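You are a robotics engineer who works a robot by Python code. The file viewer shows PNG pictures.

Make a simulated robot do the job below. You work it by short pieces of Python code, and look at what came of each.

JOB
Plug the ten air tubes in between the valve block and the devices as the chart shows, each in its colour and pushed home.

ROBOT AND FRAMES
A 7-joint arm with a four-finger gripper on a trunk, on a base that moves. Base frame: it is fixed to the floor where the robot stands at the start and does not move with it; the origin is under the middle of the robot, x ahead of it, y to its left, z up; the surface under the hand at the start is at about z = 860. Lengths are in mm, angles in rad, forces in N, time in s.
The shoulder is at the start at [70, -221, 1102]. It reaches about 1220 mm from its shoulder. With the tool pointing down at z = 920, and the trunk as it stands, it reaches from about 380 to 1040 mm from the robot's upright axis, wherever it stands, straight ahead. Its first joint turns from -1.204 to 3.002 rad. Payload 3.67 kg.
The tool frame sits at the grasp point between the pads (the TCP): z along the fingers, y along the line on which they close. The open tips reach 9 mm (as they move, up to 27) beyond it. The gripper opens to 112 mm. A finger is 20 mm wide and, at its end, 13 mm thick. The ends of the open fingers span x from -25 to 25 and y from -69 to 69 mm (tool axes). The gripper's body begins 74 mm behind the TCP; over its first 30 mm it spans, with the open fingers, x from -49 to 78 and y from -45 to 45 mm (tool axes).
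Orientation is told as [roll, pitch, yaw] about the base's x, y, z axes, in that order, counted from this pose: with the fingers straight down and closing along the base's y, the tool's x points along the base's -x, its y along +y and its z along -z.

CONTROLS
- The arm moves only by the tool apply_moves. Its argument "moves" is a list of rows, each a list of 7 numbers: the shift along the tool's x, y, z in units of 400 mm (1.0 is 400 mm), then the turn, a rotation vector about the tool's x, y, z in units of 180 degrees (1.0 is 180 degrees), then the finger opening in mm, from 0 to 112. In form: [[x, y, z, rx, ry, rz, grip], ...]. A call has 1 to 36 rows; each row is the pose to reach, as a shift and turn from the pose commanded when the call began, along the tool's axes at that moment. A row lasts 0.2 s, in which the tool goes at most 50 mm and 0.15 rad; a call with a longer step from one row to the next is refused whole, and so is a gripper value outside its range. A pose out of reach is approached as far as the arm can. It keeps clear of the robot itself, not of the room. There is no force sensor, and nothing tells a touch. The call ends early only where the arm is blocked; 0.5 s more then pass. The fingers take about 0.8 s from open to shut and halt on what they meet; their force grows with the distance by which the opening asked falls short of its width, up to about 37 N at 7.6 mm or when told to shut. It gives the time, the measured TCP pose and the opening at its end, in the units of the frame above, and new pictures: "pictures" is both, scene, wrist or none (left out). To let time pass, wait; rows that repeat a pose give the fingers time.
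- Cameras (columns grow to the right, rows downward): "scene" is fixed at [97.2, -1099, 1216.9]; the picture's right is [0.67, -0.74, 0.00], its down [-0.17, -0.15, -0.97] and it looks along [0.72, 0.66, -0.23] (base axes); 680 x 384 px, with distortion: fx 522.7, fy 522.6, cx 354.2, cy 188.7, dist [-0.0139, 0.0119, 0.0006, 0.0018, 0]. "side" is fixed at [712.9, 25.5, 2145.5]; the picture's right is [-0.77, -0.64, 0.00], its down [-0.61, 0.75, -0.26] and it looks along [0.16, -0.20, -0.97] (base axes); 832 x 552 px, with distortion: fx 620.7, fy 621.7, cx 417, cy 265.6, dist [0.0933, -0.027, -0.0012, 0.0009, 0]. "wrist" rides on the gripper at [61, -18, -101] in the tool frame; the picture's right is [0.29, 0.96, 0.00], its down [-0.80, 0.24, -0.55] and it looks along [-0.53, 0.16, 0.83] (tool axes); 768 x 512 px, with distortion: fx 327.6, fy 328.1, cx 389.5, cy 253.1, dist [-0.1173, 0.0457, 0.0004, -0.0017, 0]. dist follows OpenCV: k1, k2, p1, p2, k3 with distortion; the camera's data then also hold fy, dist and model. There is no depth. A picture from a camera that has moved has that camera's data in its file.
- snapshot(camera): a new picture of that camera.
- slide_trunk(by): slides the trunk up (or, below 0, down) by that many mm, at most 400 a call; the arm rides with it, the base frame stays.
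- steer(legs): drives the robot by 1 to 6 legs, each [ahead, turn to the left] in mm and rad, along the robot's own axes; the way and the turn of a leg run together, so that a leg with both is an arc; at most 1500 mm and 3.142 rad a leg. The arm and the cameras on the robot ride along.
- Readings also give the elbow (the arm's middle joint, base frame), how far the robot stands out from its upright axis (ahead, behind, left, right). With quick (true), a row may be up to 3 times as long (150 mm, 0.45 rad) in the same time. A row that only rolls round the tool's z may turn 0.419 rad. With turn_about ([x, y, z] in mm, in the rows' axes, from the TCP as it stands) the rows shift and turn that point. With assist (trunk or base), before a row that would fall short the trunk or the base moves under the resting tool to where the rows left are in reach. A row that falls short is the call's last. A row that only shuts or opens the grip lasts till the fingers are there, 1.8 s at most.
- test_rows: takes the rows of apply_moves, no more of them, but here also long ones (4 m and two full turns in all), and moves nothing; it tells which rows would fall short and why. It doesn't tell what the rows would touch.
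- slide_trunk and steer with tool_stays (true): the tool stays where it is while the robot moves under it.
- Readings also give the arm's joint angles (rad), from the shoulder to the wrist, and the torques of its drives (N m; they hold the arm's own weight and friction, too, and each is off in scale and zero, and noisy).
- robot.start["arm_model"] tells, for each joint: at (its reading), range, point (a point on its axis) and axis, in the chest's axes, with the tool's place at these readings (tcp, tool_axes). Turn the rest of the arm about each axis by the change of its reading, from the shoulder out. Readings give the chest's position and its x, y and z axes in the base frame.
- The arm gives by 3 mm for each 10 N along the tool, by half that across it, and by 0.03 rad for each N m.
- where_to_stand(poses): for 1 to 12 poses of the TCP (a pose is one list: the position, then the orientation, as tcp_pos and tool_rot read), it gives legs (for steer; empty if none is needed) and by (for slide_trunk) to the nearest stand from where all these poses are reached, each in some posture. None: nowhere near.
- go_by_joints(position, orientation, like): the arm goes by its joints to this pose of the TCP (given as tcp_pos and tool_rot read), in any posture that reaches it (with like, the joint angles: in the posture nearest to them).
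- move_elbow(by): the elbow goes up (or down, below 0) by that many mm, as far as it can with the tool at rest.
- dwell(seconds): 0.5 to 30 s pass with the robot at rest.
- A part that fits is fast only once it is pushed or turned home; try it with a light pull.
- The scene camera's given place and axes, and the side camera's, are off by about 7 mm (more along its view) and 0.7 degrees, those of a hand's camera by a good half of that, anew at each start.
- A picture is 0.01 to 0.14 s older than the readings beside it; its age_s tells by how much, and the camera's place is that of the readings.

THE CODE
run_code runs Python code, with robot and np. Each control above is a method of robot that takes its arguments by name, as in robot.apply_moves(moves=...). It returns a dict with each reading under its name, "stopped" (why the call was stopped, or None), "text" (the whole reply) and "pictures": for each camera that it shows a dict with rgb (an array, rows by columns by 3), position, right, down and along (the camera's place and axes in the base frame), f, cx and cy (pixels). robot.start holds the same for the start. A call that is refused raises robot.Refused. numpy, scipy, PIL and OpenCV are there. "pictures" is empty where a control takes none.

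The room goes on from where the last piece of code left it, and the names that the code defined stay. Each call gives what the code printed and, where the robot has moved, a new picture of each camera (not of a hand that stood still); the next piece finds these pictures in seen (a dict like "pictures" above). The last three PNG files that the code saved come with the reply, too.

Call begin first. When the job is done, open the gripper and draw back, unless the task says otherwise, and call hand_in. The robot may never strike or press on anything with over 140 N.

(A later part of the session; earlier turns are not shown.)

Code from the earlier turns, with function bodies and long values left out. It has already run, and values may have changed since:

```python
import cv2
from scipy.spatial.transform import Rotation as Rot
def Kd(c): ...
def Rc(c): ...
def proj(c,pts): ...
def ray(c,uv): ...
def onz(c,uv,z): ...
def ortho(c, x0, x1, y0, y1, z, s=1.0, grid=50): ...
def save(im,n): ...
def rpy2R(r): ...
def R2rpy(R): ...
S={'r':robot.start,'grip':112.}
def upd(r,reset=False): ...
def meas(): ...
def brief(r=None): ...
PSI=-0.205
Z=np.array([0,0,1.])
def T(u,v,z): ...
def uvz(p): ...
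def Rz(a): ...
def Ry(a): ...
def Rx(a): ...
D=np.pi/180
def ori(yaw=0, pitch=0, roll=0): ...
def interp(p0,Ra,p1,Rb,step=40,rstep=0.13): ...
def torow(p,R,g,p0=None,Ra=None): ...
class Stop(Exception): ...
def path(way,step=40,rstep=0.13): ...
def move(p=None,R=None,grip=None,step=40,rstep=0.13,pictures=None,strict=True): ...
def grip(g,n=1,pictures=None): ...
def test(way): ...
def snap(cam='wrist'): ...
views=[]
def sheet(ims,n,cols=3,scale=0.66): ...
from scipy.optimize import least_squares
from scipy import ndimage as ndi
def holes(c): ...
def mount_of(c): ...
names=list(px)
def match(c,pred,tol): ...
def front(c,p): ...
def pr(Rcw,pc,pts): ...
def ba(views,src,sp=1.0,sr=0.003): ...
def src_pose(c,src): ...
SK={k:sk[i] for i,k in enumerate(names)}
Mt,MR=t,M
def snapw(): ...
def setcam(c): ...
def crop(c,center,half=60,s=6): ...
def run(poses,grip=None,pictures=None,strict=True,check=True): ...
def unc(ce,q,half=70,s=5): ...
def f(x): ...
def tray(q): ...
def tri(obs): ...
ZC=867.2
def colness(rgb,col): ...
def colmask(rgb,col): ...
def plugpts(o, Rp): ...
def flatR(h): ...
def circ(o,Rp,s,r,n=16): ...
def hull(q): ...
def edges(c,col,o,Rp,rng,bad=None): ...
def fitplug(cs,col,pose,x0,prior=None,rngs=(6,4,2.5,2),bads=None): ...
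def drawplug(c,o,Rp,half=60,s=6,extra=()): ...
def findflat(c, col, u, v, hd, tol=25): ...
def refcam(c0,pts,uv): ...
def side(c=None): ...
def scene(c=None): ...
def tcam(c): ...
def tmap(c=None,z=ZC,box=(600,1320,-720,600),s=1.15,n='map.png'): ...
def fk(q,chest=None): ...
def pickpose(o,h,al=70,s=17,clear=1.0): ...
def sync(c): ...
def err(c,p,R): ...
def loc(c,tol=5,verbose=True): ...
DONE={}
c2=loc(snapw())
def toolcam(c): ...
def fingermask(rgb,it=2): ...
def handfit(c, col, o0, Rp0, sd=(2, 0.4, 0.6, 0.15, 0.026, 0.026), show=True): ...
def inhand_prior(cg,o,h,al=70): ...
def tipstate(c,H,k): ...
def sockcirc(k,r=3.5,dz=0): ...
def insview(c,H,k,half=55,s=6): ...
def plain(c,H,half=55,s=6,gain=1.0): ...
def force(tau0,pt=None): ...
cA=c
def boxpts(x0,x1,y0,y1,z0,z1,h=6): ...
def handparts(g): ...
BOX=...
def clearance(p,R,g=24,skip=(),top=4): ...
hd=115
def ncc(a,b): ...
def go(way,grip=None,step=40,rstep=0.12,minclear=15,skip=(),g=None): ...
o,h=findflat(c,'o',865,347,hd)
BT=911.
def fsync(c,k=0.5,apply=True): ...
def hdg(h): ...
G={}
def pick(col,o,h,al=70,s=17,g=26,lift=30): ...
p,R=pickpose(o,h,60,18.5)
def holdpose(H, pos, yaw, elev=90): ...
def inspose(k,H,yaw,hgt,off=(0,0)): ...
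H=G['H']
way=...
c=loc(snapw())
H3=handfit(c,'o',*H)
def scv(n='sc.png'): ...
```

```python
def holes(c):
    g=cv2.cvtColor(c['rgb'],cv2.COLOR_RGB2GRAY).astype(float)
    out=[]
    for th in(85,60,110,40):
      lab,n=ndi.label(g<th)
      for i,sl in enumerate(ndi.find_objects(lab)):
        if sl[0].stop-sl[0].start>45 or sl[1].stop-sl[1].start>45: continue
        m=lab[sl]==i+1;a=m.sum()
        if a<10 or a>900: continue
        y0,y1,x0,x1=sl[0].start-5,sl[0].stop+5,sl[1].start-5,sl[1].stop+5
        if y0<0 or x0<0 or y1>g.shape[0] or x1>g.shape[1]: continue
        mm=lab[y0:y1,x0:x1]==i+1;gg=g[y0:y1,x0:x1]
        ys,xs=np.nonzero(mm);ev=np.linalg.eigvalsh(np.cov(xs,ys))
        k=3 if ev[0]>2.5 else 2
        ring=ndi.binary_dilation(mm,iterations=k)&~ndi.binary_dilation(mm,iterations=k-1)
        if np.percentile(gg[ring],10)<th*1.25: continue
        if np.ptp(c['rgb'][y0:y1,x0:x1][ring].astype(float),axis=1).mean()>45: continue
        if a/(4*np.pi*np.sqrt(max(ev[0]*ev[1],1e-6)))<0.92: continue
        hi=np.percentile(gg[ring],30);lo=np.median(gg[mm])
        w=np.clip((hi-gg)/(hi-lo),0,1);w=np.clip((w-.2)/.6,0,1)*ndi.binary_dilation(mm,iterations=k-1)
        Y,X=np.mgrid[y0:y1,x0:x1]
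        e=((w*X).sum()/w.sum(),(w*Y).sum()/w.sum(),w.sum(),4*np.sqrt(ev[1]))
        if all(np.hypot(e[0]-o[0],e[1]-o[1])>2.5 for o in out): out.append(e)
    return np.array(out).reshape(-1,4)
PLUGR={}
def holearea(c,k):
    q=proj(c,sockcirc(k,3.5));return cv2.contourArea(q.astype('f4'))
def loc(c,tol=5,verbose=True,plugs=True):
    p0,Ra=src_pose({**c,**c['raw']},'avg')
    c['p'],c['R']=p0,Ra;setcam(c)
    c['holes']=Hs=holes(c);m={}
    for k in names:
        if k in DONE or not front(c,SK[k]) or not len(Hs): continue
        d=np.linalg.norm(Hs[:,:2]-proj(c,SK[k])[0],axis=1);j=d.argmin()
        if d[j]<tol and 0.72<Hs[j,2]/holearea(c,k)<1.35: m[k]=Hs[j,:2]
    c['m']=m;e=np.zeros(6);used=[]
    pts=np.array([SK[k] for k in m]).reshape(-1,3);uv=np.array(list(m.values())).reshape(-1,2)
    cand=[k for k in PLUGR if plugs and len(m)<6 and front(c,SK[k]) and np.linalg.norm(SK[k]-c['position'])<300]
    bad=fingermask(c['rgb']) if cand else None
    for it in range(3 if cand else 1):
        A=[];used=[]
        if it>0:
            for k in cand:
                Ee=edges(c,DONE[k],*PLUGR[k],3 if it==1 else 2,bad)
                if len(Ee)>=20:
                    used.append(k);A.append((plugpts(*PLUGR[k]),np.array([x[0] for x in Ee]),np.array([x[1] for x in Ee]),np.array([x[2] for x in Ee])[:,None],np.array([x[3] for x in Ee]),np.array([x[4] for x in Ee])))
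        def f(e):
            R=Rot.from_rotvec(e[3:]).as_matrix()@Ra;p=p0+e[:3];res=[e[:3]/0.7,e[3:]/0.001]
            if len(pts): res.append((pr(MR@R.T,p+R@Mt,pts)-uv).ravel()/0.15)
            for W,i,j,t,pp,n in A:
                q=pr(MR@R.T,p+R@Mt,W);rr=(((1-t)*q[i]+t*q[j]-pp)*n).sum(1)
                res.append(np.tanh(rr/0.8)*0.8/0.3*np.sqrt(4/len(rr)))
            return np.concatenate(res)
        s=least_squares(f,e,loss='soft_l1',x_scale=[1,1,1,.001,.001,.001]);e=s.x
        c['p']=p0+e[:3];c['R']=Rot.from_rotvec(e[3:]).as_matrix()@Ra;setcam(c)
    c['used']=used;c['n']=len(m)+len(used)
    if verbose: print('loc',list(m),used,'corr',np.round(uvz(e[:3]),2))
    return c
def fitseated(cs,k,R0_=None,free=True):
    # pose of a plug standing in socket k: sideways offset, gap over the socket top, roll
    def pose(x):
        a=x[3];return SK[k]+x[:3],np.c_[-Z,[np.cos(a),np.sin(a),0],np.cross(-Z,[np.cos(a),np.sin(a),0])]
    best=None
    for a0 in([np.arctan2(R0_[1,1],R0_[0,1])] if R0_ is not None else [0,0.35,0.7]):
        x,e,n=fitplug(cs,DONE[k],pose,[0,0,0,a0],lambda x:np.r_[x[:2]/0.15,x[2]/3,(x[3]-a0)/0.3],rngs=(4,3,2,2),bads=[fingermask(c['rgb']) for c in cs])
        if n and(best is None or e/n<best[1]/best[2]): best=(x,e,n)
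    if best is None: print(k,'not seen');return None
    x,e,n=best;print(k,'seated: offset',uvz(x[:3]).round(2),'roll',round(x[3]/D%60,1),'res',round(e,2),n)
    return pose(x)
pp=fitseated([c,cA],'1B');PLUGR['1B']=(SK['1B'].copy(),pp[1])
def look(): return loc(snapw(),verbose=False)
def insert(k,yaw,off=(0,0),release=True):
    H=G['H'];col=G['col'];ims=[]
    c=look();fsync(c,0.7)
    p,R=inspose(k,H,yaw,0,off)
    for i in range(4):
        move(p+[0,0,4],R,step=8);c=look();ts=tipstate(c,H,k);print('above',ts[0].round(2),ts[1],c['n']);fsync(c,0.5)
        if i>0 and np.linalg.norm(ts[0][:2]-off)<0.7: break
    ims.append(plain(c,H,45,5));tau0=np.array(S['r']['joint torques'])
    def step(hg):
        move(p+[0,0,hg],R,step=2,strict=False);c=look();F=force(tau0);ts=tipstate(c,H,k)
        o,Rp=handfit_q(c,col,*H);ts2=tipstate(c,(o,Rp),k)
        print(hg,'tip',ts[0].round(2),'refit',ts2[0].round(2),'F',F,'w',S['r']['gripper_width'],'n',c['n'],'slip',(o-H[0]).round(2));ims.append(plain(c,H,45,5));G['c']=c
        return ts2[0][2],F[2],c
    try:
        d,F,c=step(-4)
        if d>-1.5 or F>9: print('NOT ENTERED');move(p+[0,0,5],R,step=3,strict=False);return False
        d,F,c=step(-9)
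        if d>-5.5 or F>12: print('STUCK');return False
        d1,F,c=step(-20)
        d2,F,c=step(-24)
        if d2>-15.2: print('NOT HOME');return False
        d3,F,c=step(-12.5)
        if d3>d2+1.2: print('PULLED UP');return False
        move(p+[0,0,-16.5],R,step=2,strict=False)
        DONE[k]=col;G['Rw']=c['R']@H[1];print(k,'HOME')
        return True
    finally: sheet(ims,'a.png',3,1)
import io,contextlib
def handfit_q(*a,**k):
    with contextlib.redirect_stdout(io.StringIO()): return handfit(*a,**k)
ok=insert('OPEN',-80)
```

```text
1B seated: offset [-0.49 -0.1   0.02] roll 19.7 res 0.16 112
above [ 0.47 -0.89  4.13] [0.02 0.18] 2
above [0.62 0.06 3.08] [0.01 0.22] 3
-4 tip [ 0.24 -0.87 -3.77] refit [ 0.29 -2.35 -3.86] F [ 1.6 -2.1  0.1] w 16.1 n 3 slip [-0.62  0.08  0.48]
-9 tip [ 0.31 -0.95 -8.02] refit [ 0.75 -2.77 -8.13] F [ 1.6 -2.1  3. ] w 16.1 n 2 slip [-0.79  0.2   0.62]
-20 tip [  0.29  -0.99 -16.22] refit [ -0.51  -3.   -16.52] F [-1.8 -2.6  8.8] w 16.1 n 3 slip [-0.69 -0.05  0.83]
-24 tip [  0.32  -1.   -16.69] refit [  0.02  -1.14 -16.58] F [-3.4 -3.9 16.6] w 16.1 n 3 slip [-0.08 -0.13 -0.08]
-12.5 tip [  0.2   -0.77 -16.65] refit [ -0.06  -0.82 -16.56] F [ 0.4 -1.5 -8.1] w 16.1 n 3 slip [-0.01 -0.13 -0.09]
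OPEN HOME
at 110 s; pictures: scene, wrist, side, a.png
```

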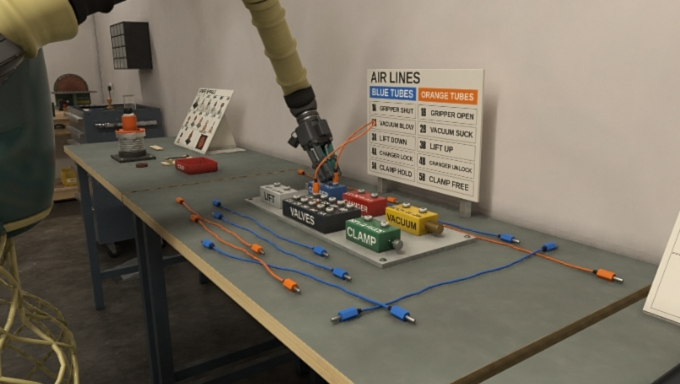

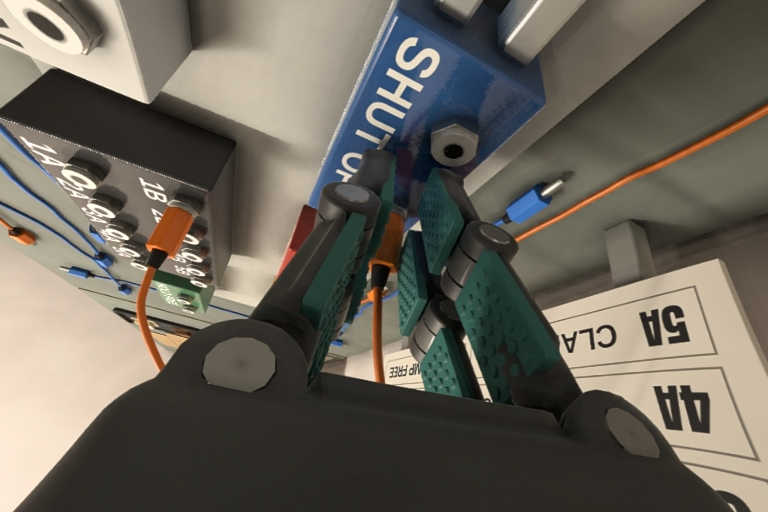

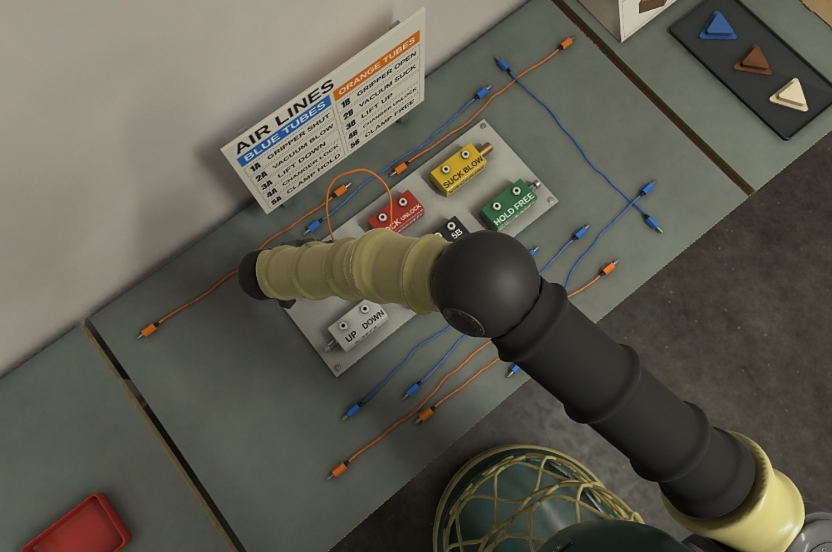

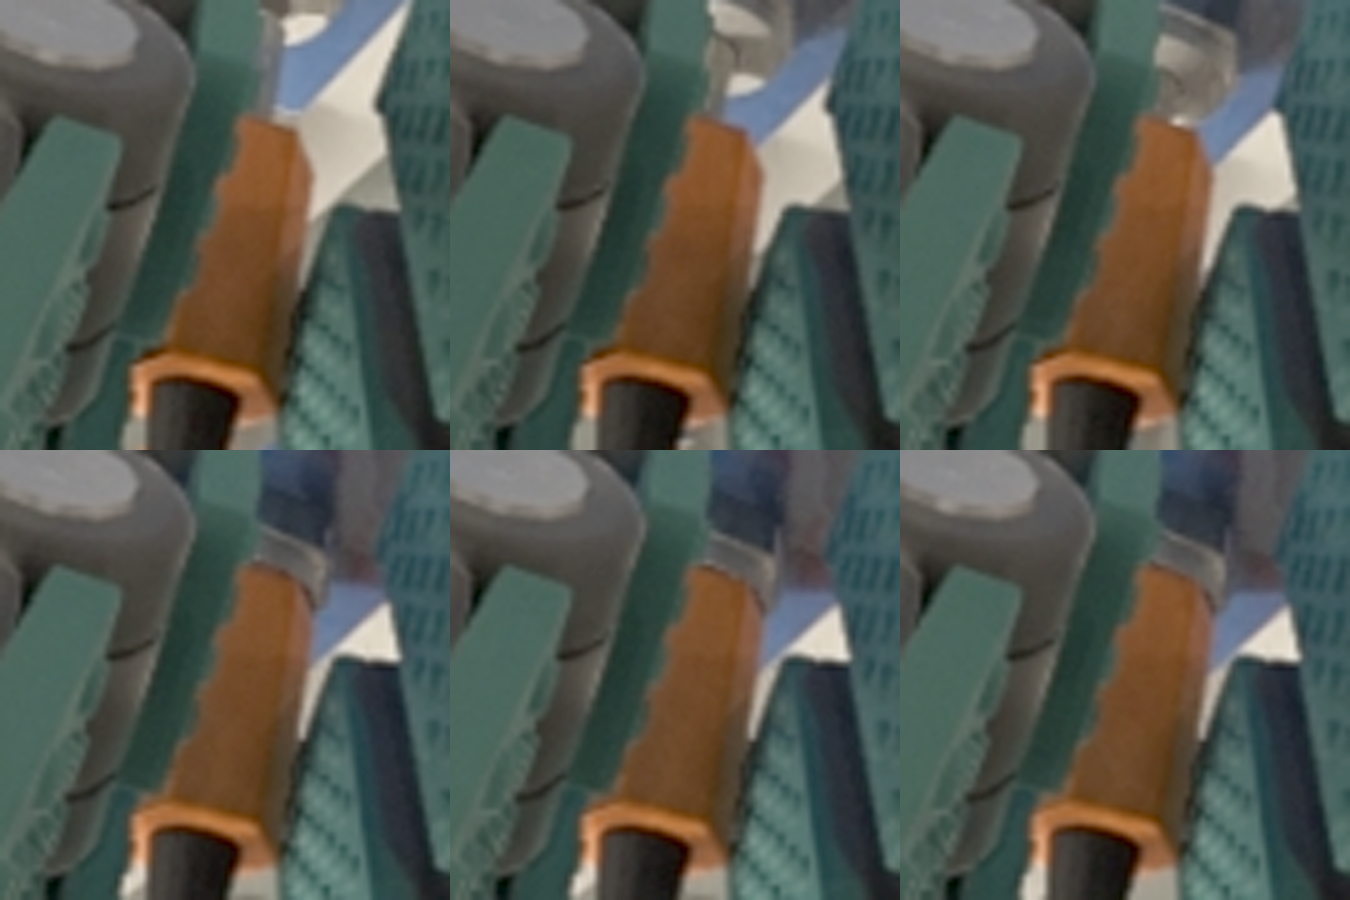

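```python
def release(k,g=26,back=25,up=25):
    grip(g);x=S['R'][:,0].copy();x[2]=0;x/=np.linalg.norm(x)
    move(S['p']+x*back+up*Z,step=10);c=look();
    PLUGR.pop(k,None);pp=fitseated([c],k,G['Rw'])
    if pp: PLUGR[k]=(SK[k].copy(),pp[1]);G['seat']=drawplug(c,*pp,55,6)
    G['x']=x;return c
c=release('OPEN')
go([(S['p']+G['x']*40+80*Z,None),(T(800,300,1150),ori(-50,0))]);brief()
tmap();scv();save(G['seat'],'a.png')
```

```text
OPEN seated: offset [-0.25 -0.08  0.16] roll 0.1 res 0.16 70
t 114.7 tcp [844.2, 129.9, 1149.8] rot [-0.003, -0.005, -1.077] g 25.6 q [2.429, 0.016, 0.935, 1.895, -0.731, -0.932, 2.168] stopped None
at 115 s; pictures: scene, wrist, side, map.png, sc.png, a.png
```

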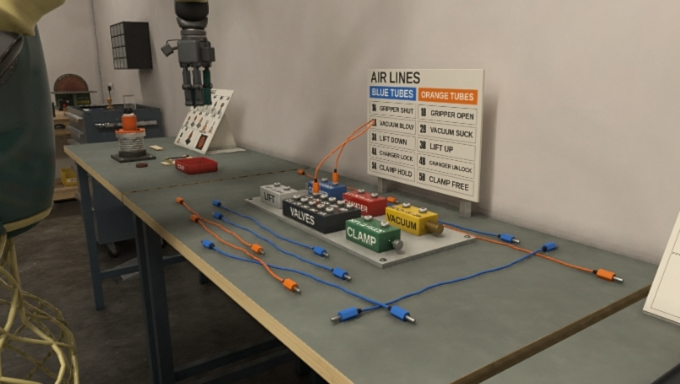

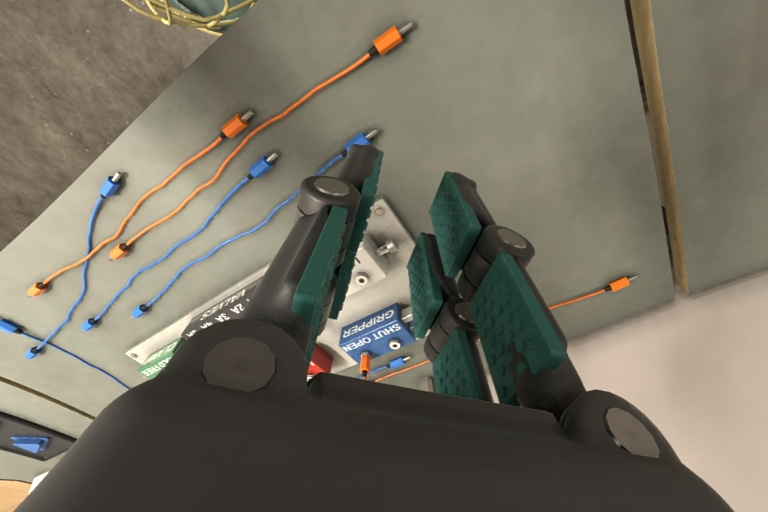

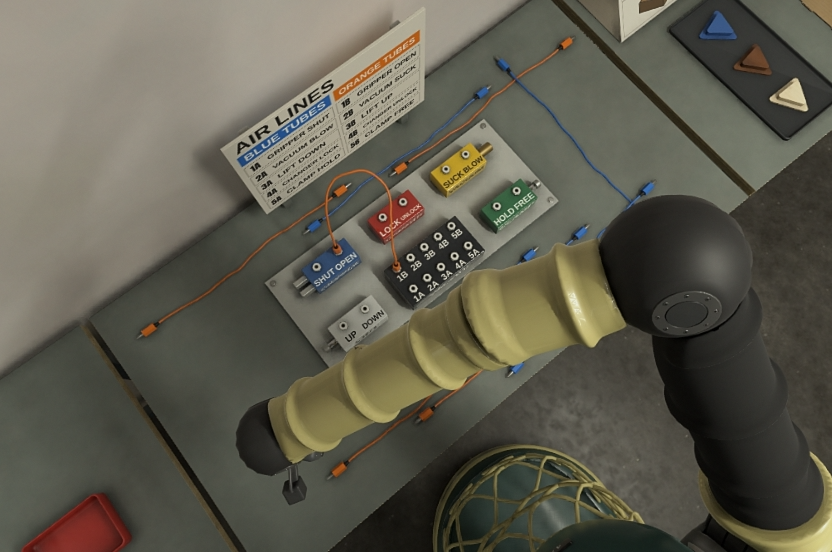

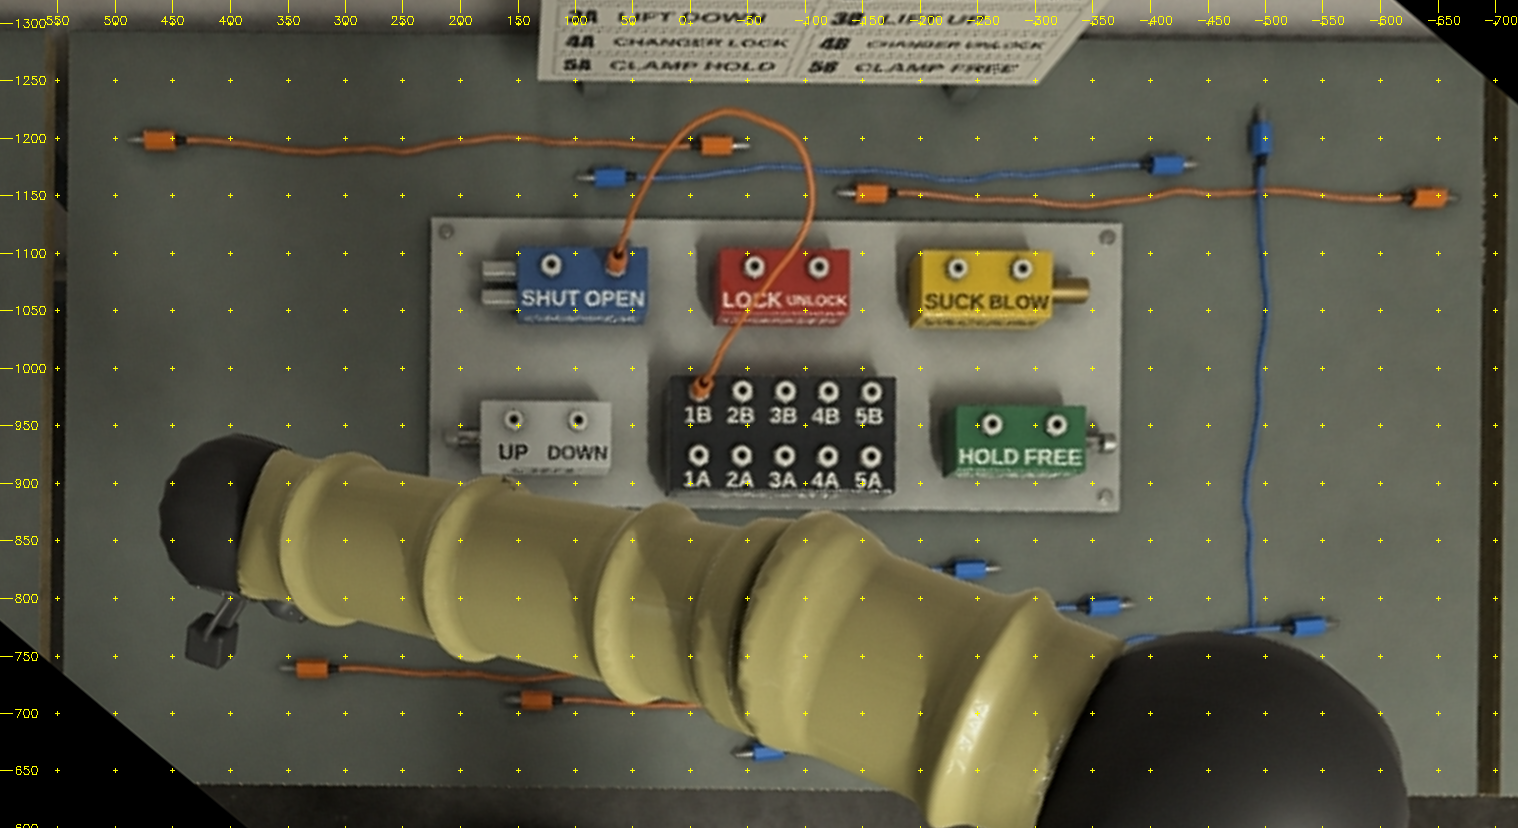

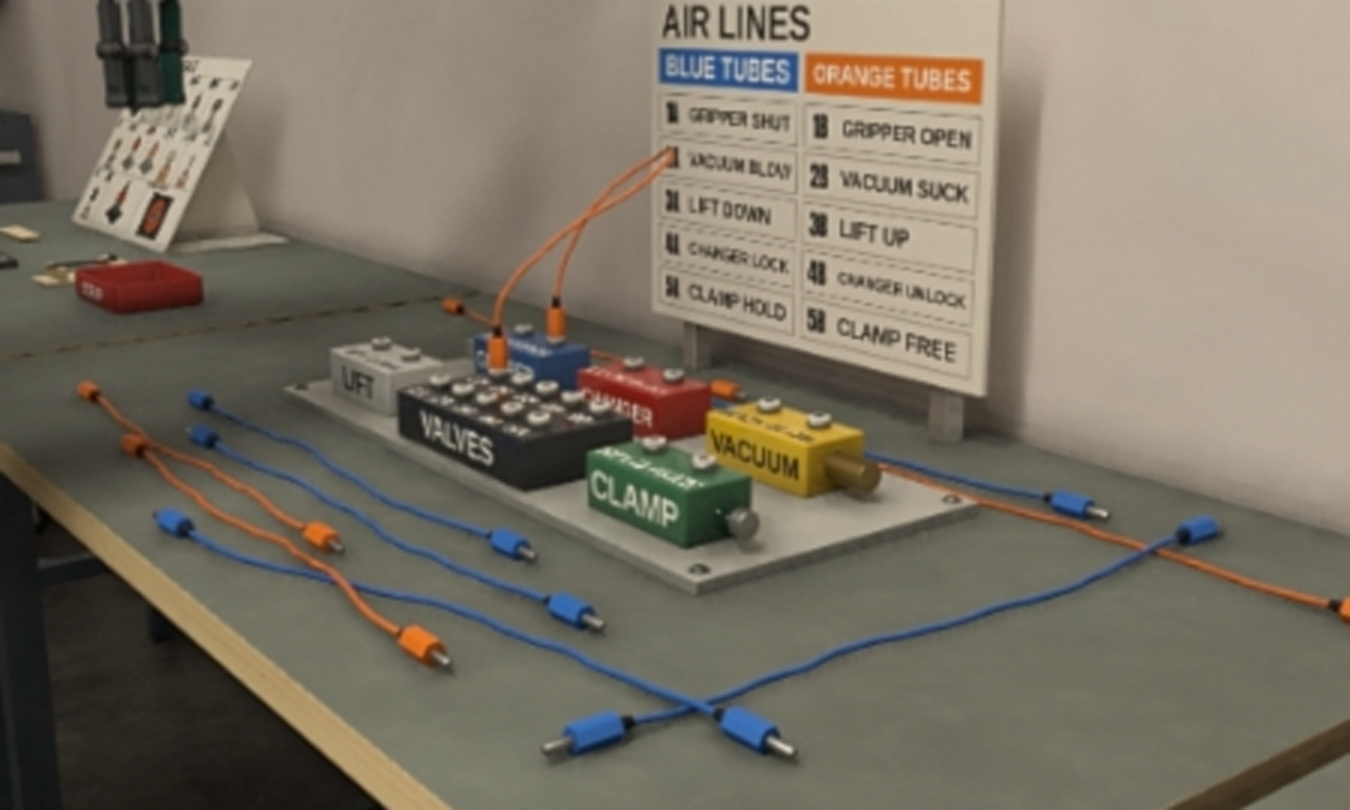

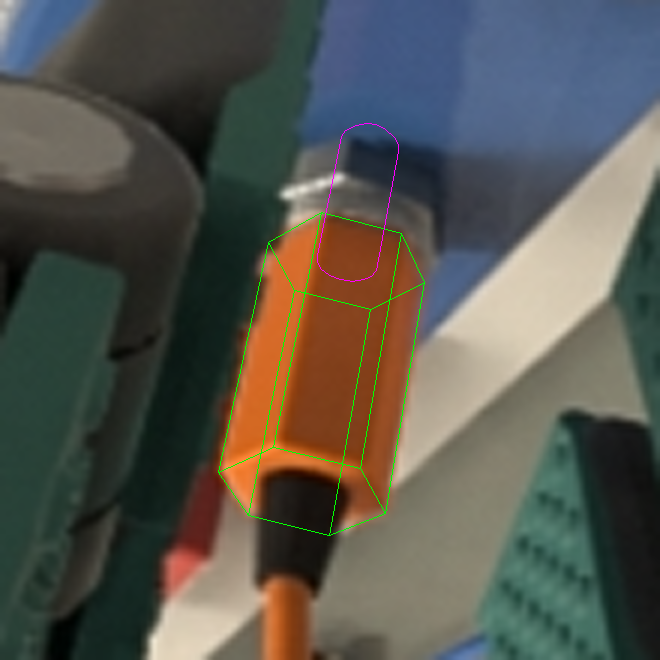

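```python
def tubemask(rgb,col):
    f=rgb.astype(float)
    if col=='o': return (f[...,0]-f[...,2]>55)&(f[...,0]>1.35*f[...,1])&(f[...,1]>1.15*f[...,2])
    return (f[...,2]-f[...,0]>28)
def heights(sd,sc,q,col):
    zs=np.arange(865,1230,2.);pts=np.array([onz(sd,q,z)[0] for z in zs]);uv=proj(sc,pts)
    m=tubemask(sc['rgb'],col)[uv[:,1].round().astype(int).clip(0,383),uv[:,0].round().astype(int).clip(0,679)]
    lab,n=ndi.label(m);return [uvz(pts[lab==i+1].mean(0)).round().tolist() for i in range(n)]
sd=side();sc=scene()
for q in[(394,240),(393,215),(390,192),(378,176),(352,170),(333,180),(327,205),(330,228)]: print(q,heights(sd,sc,q,'o'))
save(cv2.resize(sd['rgb'][20:380,440:720],None,fx=4,fy=4,interpolation=cv2.INTER_CUBIC),'a.png')
```

```text
(394, 240) [[1008.0, -28.0, 958.0], [994.0, -19.0, 1010.0]]
(393, 215) [[1072.0, -74.0, 882.0], [1064.0, -68.0, 911.0], [1025.0, -44.0, 1039.0]]
(390, 192) [[1112.0, -98.0, 899.0], [1057.0, -63.0, 1061.0], [1053.0, -61.0, 1072.0]]
(378, 176) [[1089.0, -62.0, 1079.0], [1086.0, -60.0, 1086.0]]
(352, 170) [[1126.0, -31.0, 1085.0], [1123.0, -30.0, 1091.0]]
(333, 180) [[1140.0, 5.0, 1067.0], [1135.0, 6.0, 1077.0]]
(327, 205) [[1185.0, 20.0, 868.0], [1118.0, 40.0, 1040.0], [1115.0, 41.0, 1049.0]]
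(330, 228) [[1140.0, 47.0, 867.0], [1133.0, 48.0, 885.0], [1088.0, 60.0, 1013.0]]
at 115 s; pictures: a.png
```

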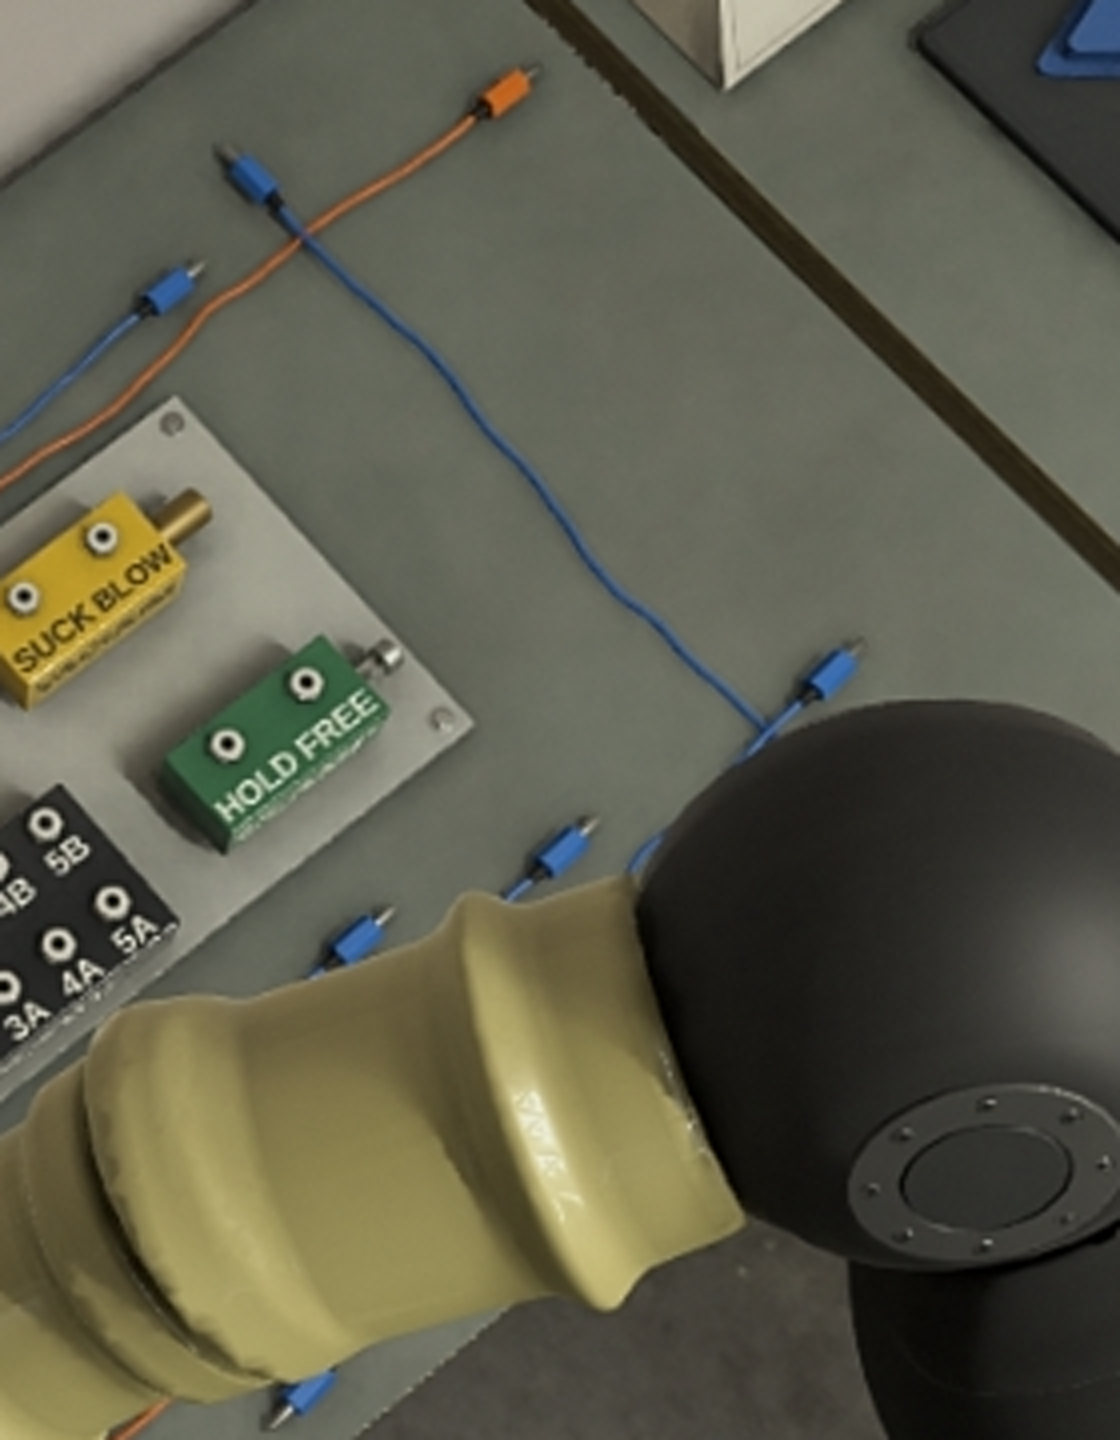

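```python
go([(T(800,0,1150),ori(0,0)),(T(960,-140,1080),ori(-20,0)),(T(1030,-125,1045),ori(-20,0))],grip=0)
go([(T(1090,10,1045),ori(-20,0))],step=15);scv('b.png');c=look();save(c['rgb'],'a.png')
go([(T(1030,-125,1045),ori(-20,0))],step=25)
go([(T(900,-300,1100),ori(0,0))]);brief();tmap()
```

```text
t 125.3 tcp [820.0, -474.1, 1100.3] rot [-0.001, 0.0, -0.204] g 0.0 q [2.477, 1.052, 0.553, 1.948, -1.253, -1.271, 0.639] stopped None
at 125 s; pictures: scene, wrist, side, b.png, a.png, map.png
```

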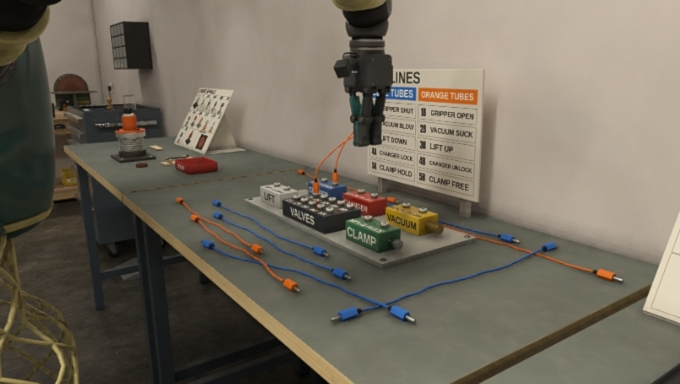

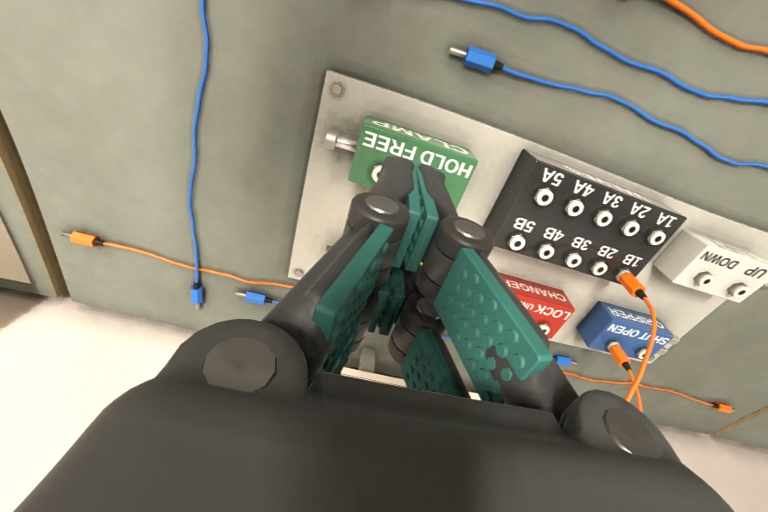

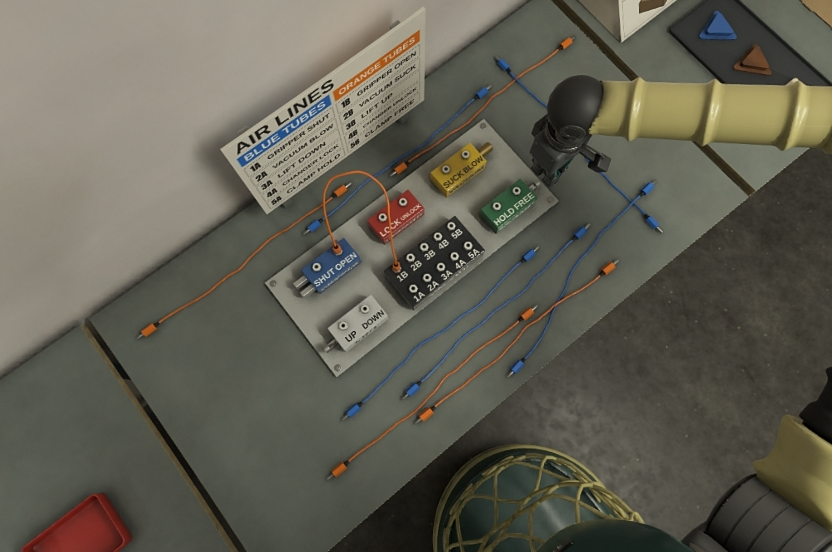

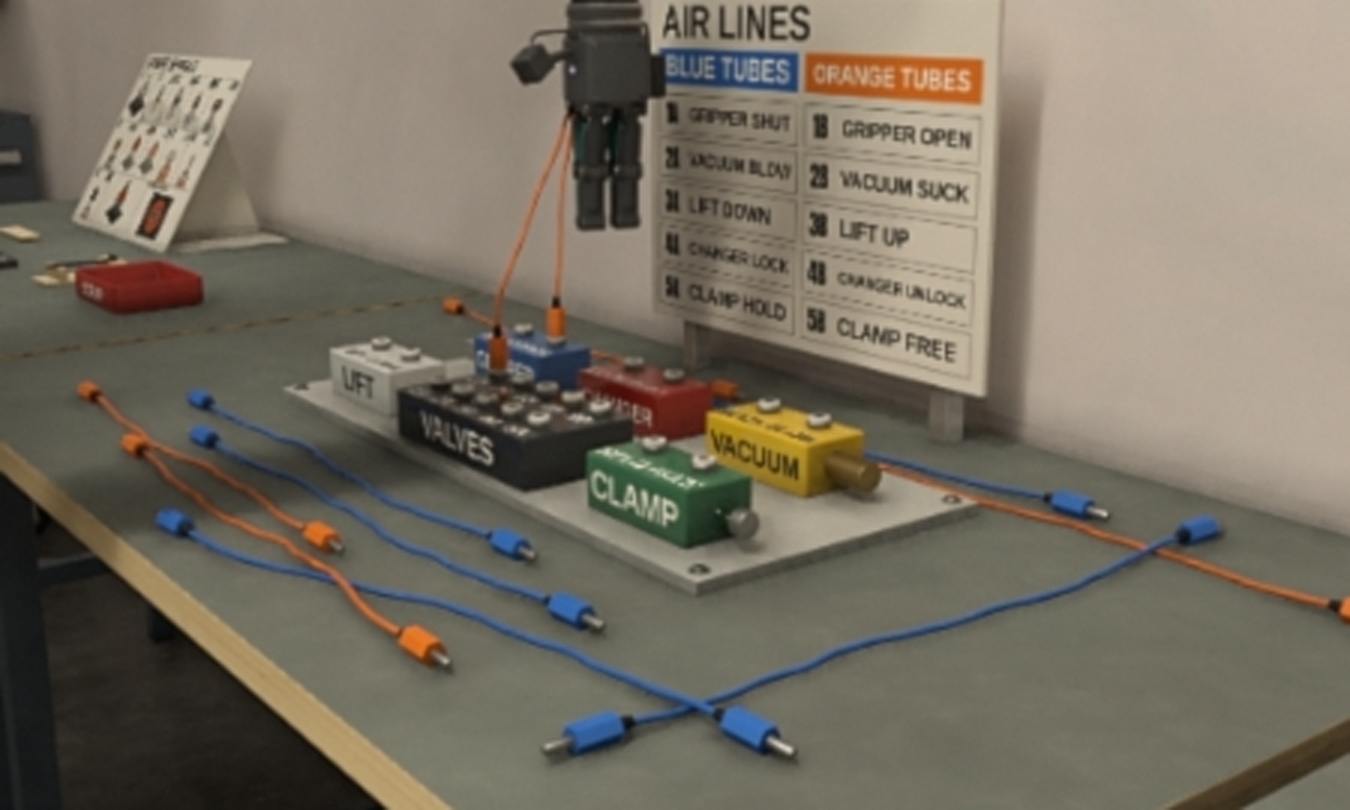

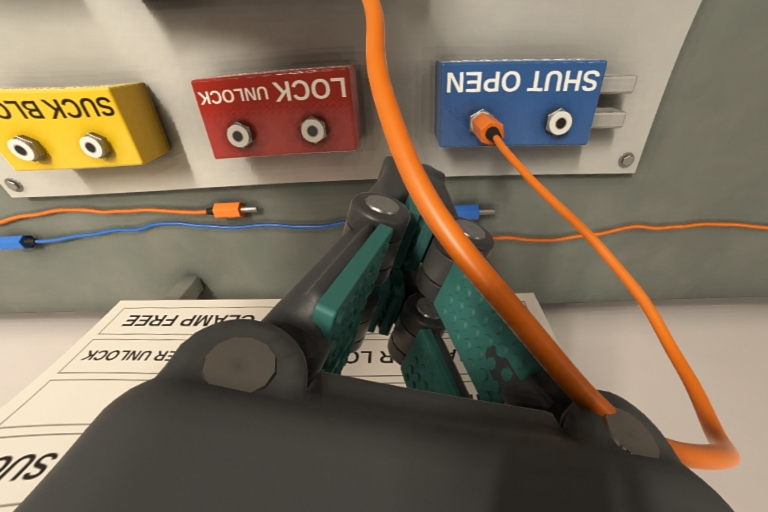

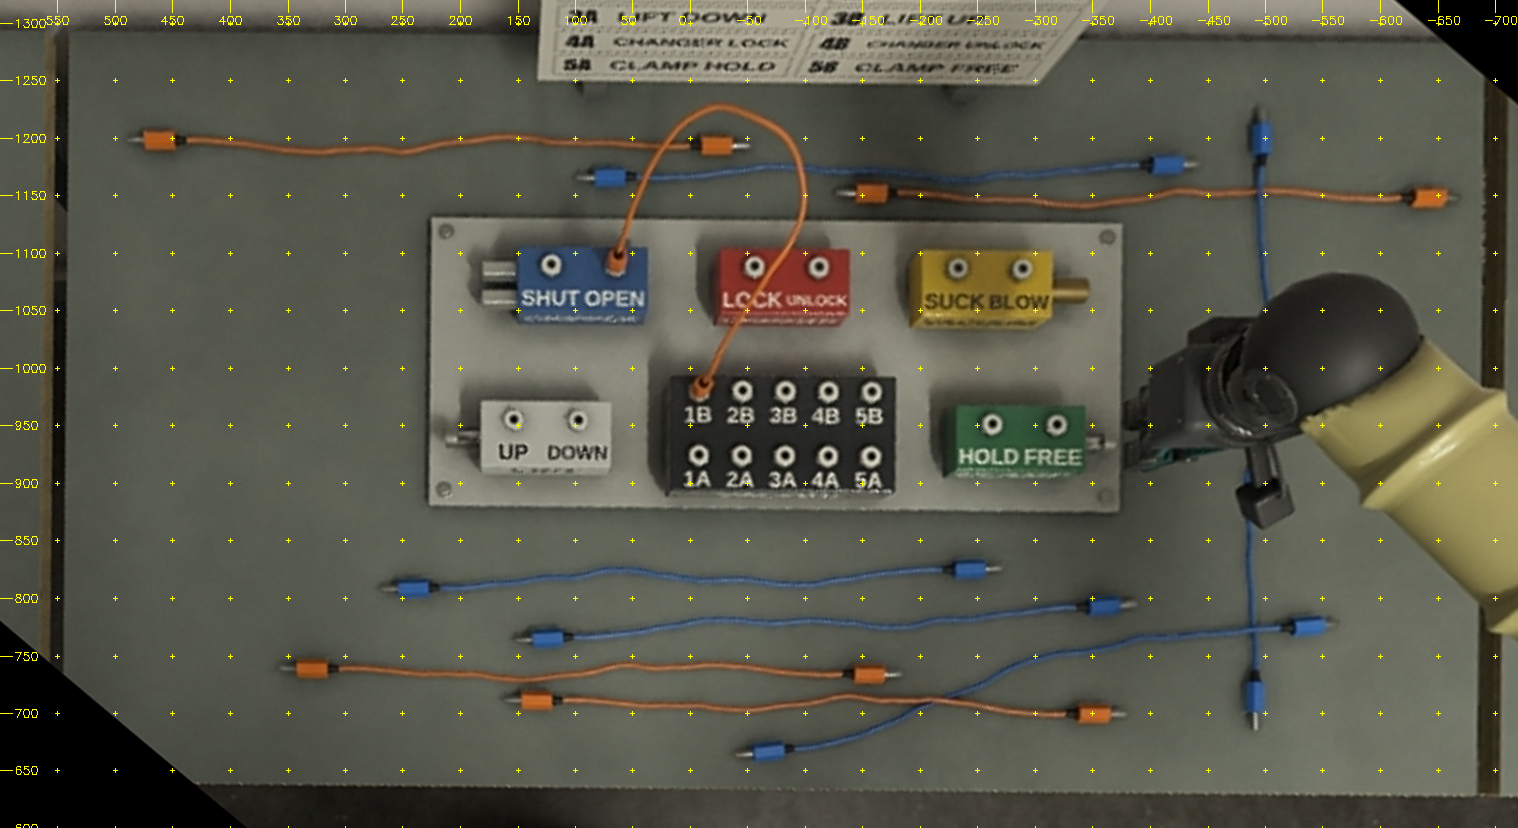

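```python
def hover(col,u,v,hd,al=70,s=17,via=(),dz=40,tol=25):
    o=T(u,v,ZC)+13*flatR(PSI+hd*D)[:,0];p,R=pickpose(o,PSI+hd*D,al,s)
    go(list(via)+[(p+[0,0,110],R),(p+[0,0,dz],R)],grip=44);brief();print('elbow',uvz(S['r']['elbow']).round())
    c=look();o,h=findflat(c,col,u,v,hd,tol);fsync(c,0.7);save(drawplug(c,o,flatR(h)),'a.png')
    print('clear',clearance(*pickpose(o,h,al,s),26,skip=[('finger','table')],top=3))
    return o,h
o,h=hover('o',711,133,90,65,17.5,via=[(T(780,-100,1080),ori(-40,20))])
```

```text
t 129.7 tcp [718.1, -30.5, 933.1] rot [0.001, 1.127, -1.77] g 43.6 q [1.595, 0.951, 0.941, 2.332, -0.511, -0.082, 1.604] stopped None
elbow [ 641. -507. 1246.]
plug front [711.  146.9 867.2] heading 89.4 res 0.07 76
clear [(19.3, 'knuckle', 'table'), (25.9, 'body', 'table'), (59.6, 'flange', 'table')]
at 130 s; pictures: scene, wrist, side, a.png
```

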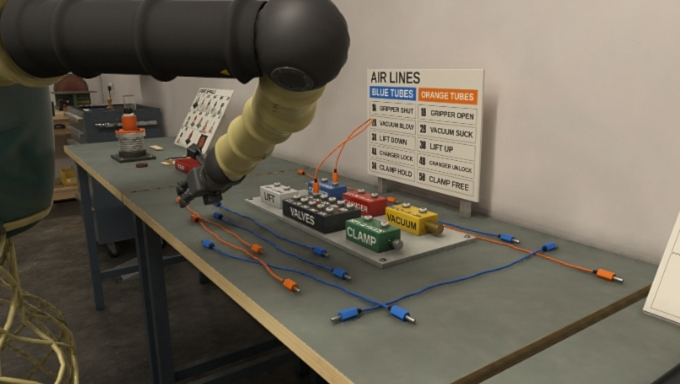

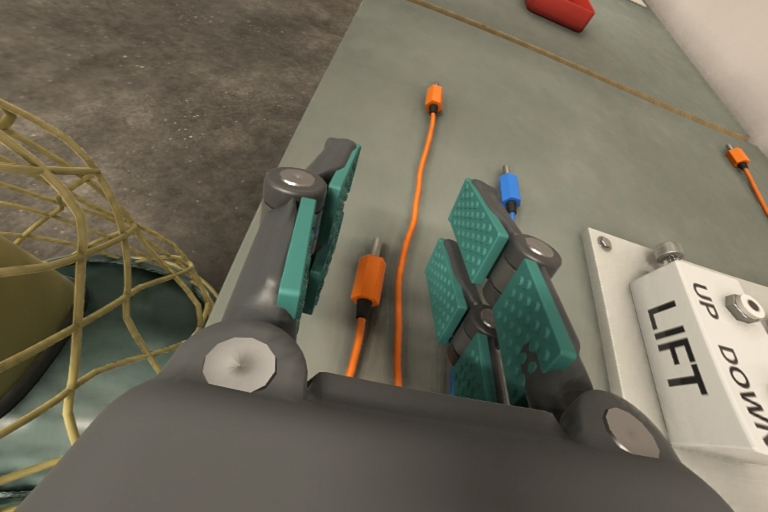

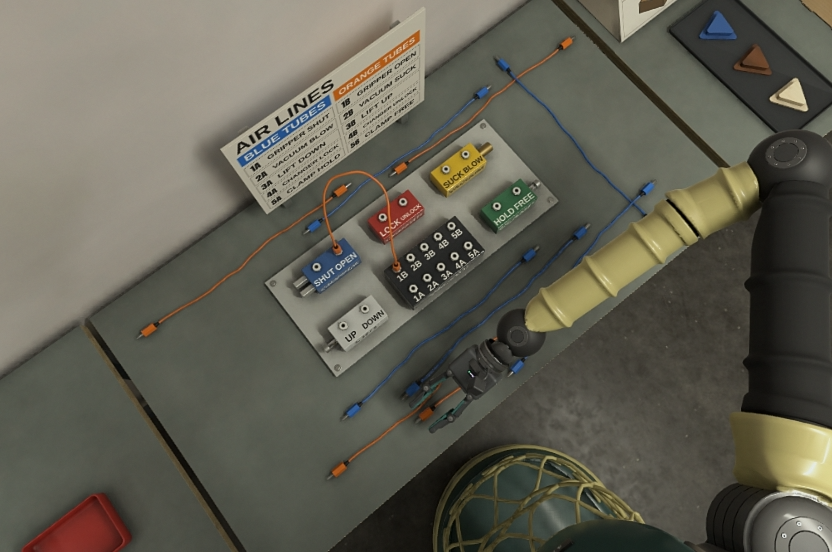

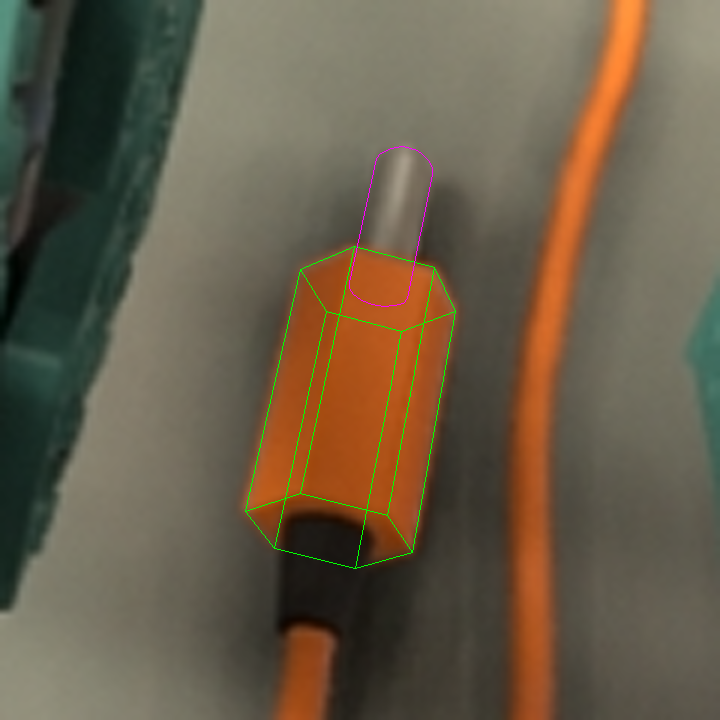

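```python
def elbow(by):
    r=robot.move_elbow(by=by);upd(r);brief();print('elbow',uvz(r['elbow']).round())
elbow(200);c=look();print(err(c,S['p'],S['R']));fsync(c,0.7)
pick('o',o,h,65,17.5,g=22)
```

```text
t 132.8 tcp [718.2, -31.0, 933.4] rot [0.001, 1.127, -1.772] g 43.6 q [1.602, 0.932, 0.902, 2.318, -0.093, -0.072, 1.173] stopped None
elbow [ 646. -501. 1261.]
(array([-0.47,  0.26, -0.28]), array([-0.0018,  0.0004,  0.0004]))
plug front [710.2 147.2 867.2] heading 89.7 res 0.19 75
 err (array([ 0.  ,  1.04, -0.48]), array([ 0.0014, -0.0038, -0.0038]))
plug front [711.3 146.5 867.2] heading 89.0 res 0.13 80
 err (array([ 1.68,  0.4 , -0.46]), array([ 0.008 ,  0.0013, -0.0014]))
 err (array([-0.91, -0.58,  2.39]), array([-0.0022, -0.0022,  0.0055])) F [-0.  -0.1  8.1]
plug front [710.6 145.6 867.2] heading 88.8 res 0.13 84
width 16.1
width 16.1
hand: shift [ 1.19 -0.31  0.08] turn deg [-1.6  5.6 -7.3] res 0.15 21 tip [-9.45  4.73 55.41]
at 137 s; pictures: scene, wrist, side, a.png
```

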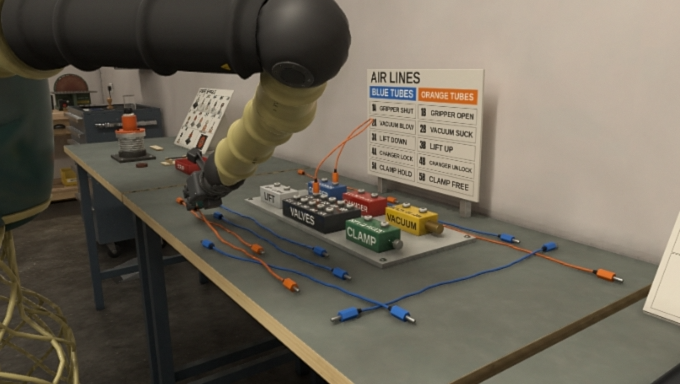

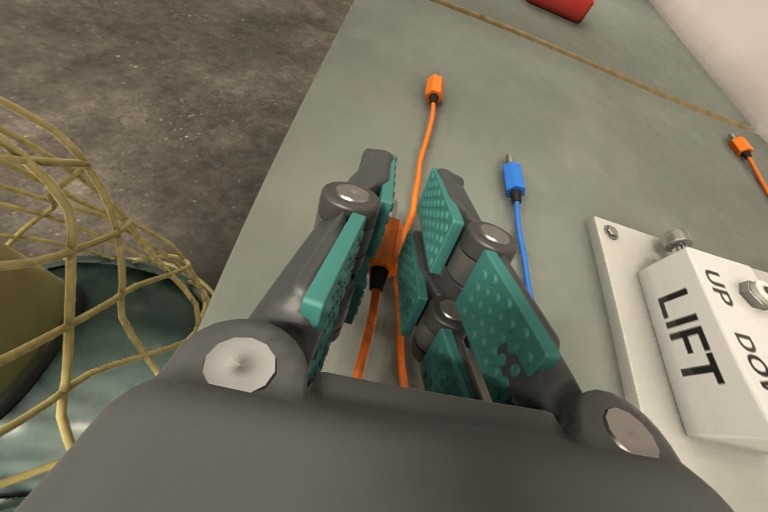

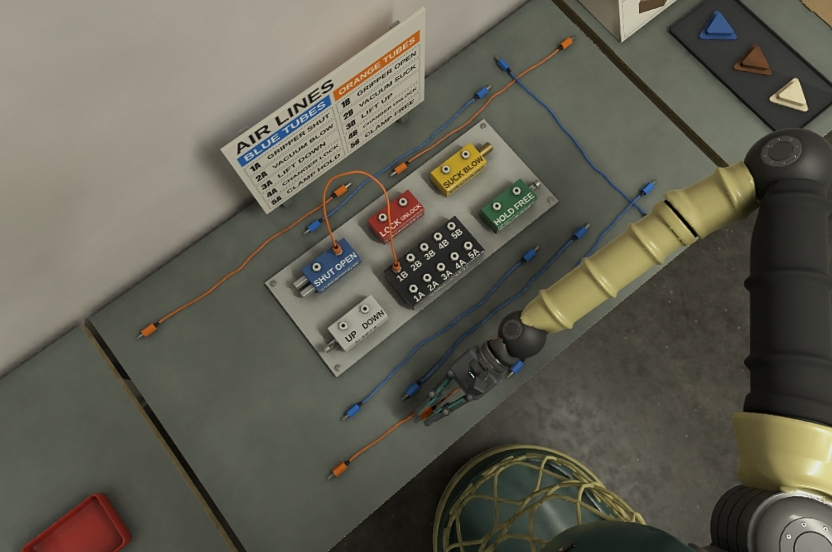

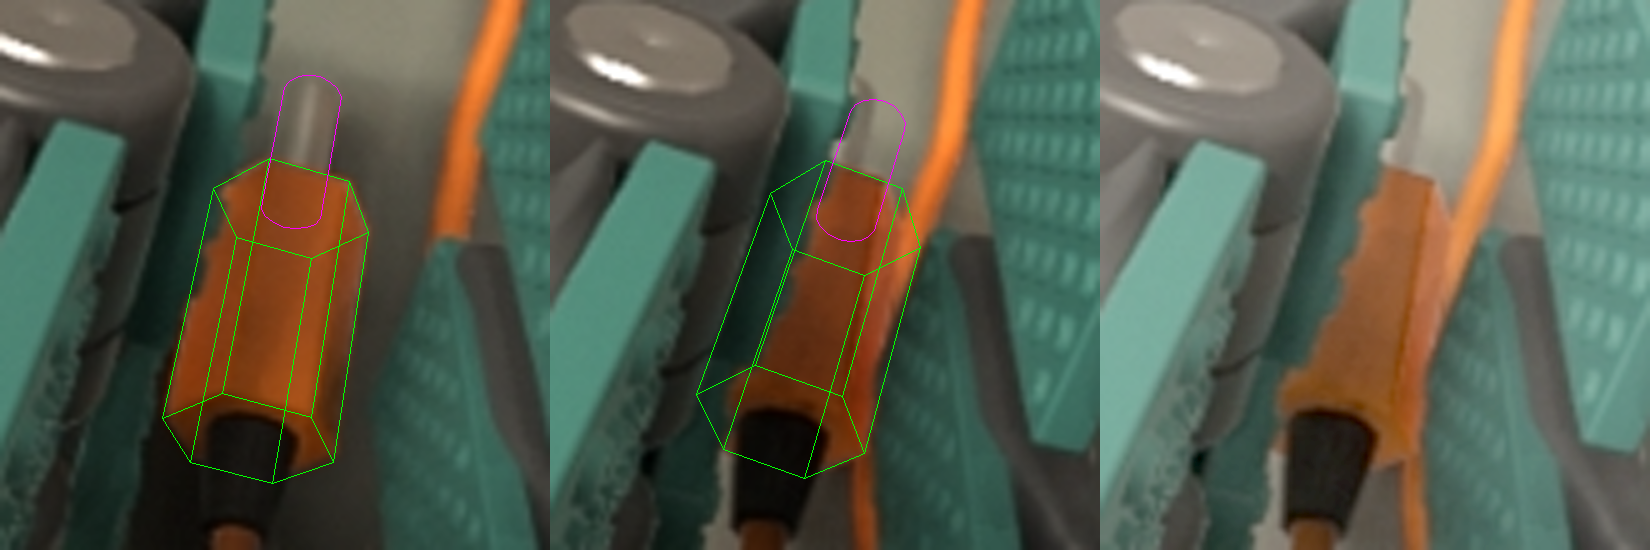

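```python
move(S['p']+T(-25,-20,50),step=15);c=look();brief()
o0,Rp0=G['H0'];o0=o0-1.0*Rp0[:,2]*np.sign(Rp0[0,2]);print(o0,Rp0)
H=handfit(c,'o',o0,Rp0,sd=(2,0.4,0.9,0.15,0.02,0.02));G['H']=H;G['H0']=(o0,Rp0)
sheet([drawplug(toolcam(c),*H,55,6),plain(c,H,55,6)],'a.png',2,1)
```

```text
t 138.6 tcp [690.8, -45.3, 975.4] rot [-0.004, 1.128, -1.793] g 16.1 q [1.738, 0.995, 0.817, 2.419, -0.056, -0.058, 1.175] stopped None
[-14.44256227   0.          39.25684351] [[ 0.42412383  0.          0.90560421]
 [ 0.         -1.          0.        ]
 [ 0.90560421  0.         -0.42412383]]
hand: shift [ 1.68 -0.18 -0.  ] turn deg [-0.7  3.3 -1.6] res 0.1 29 tip [-8.82  1.14 56.07]
at 139 s; pictures: scene, wrist, side, a.png
```

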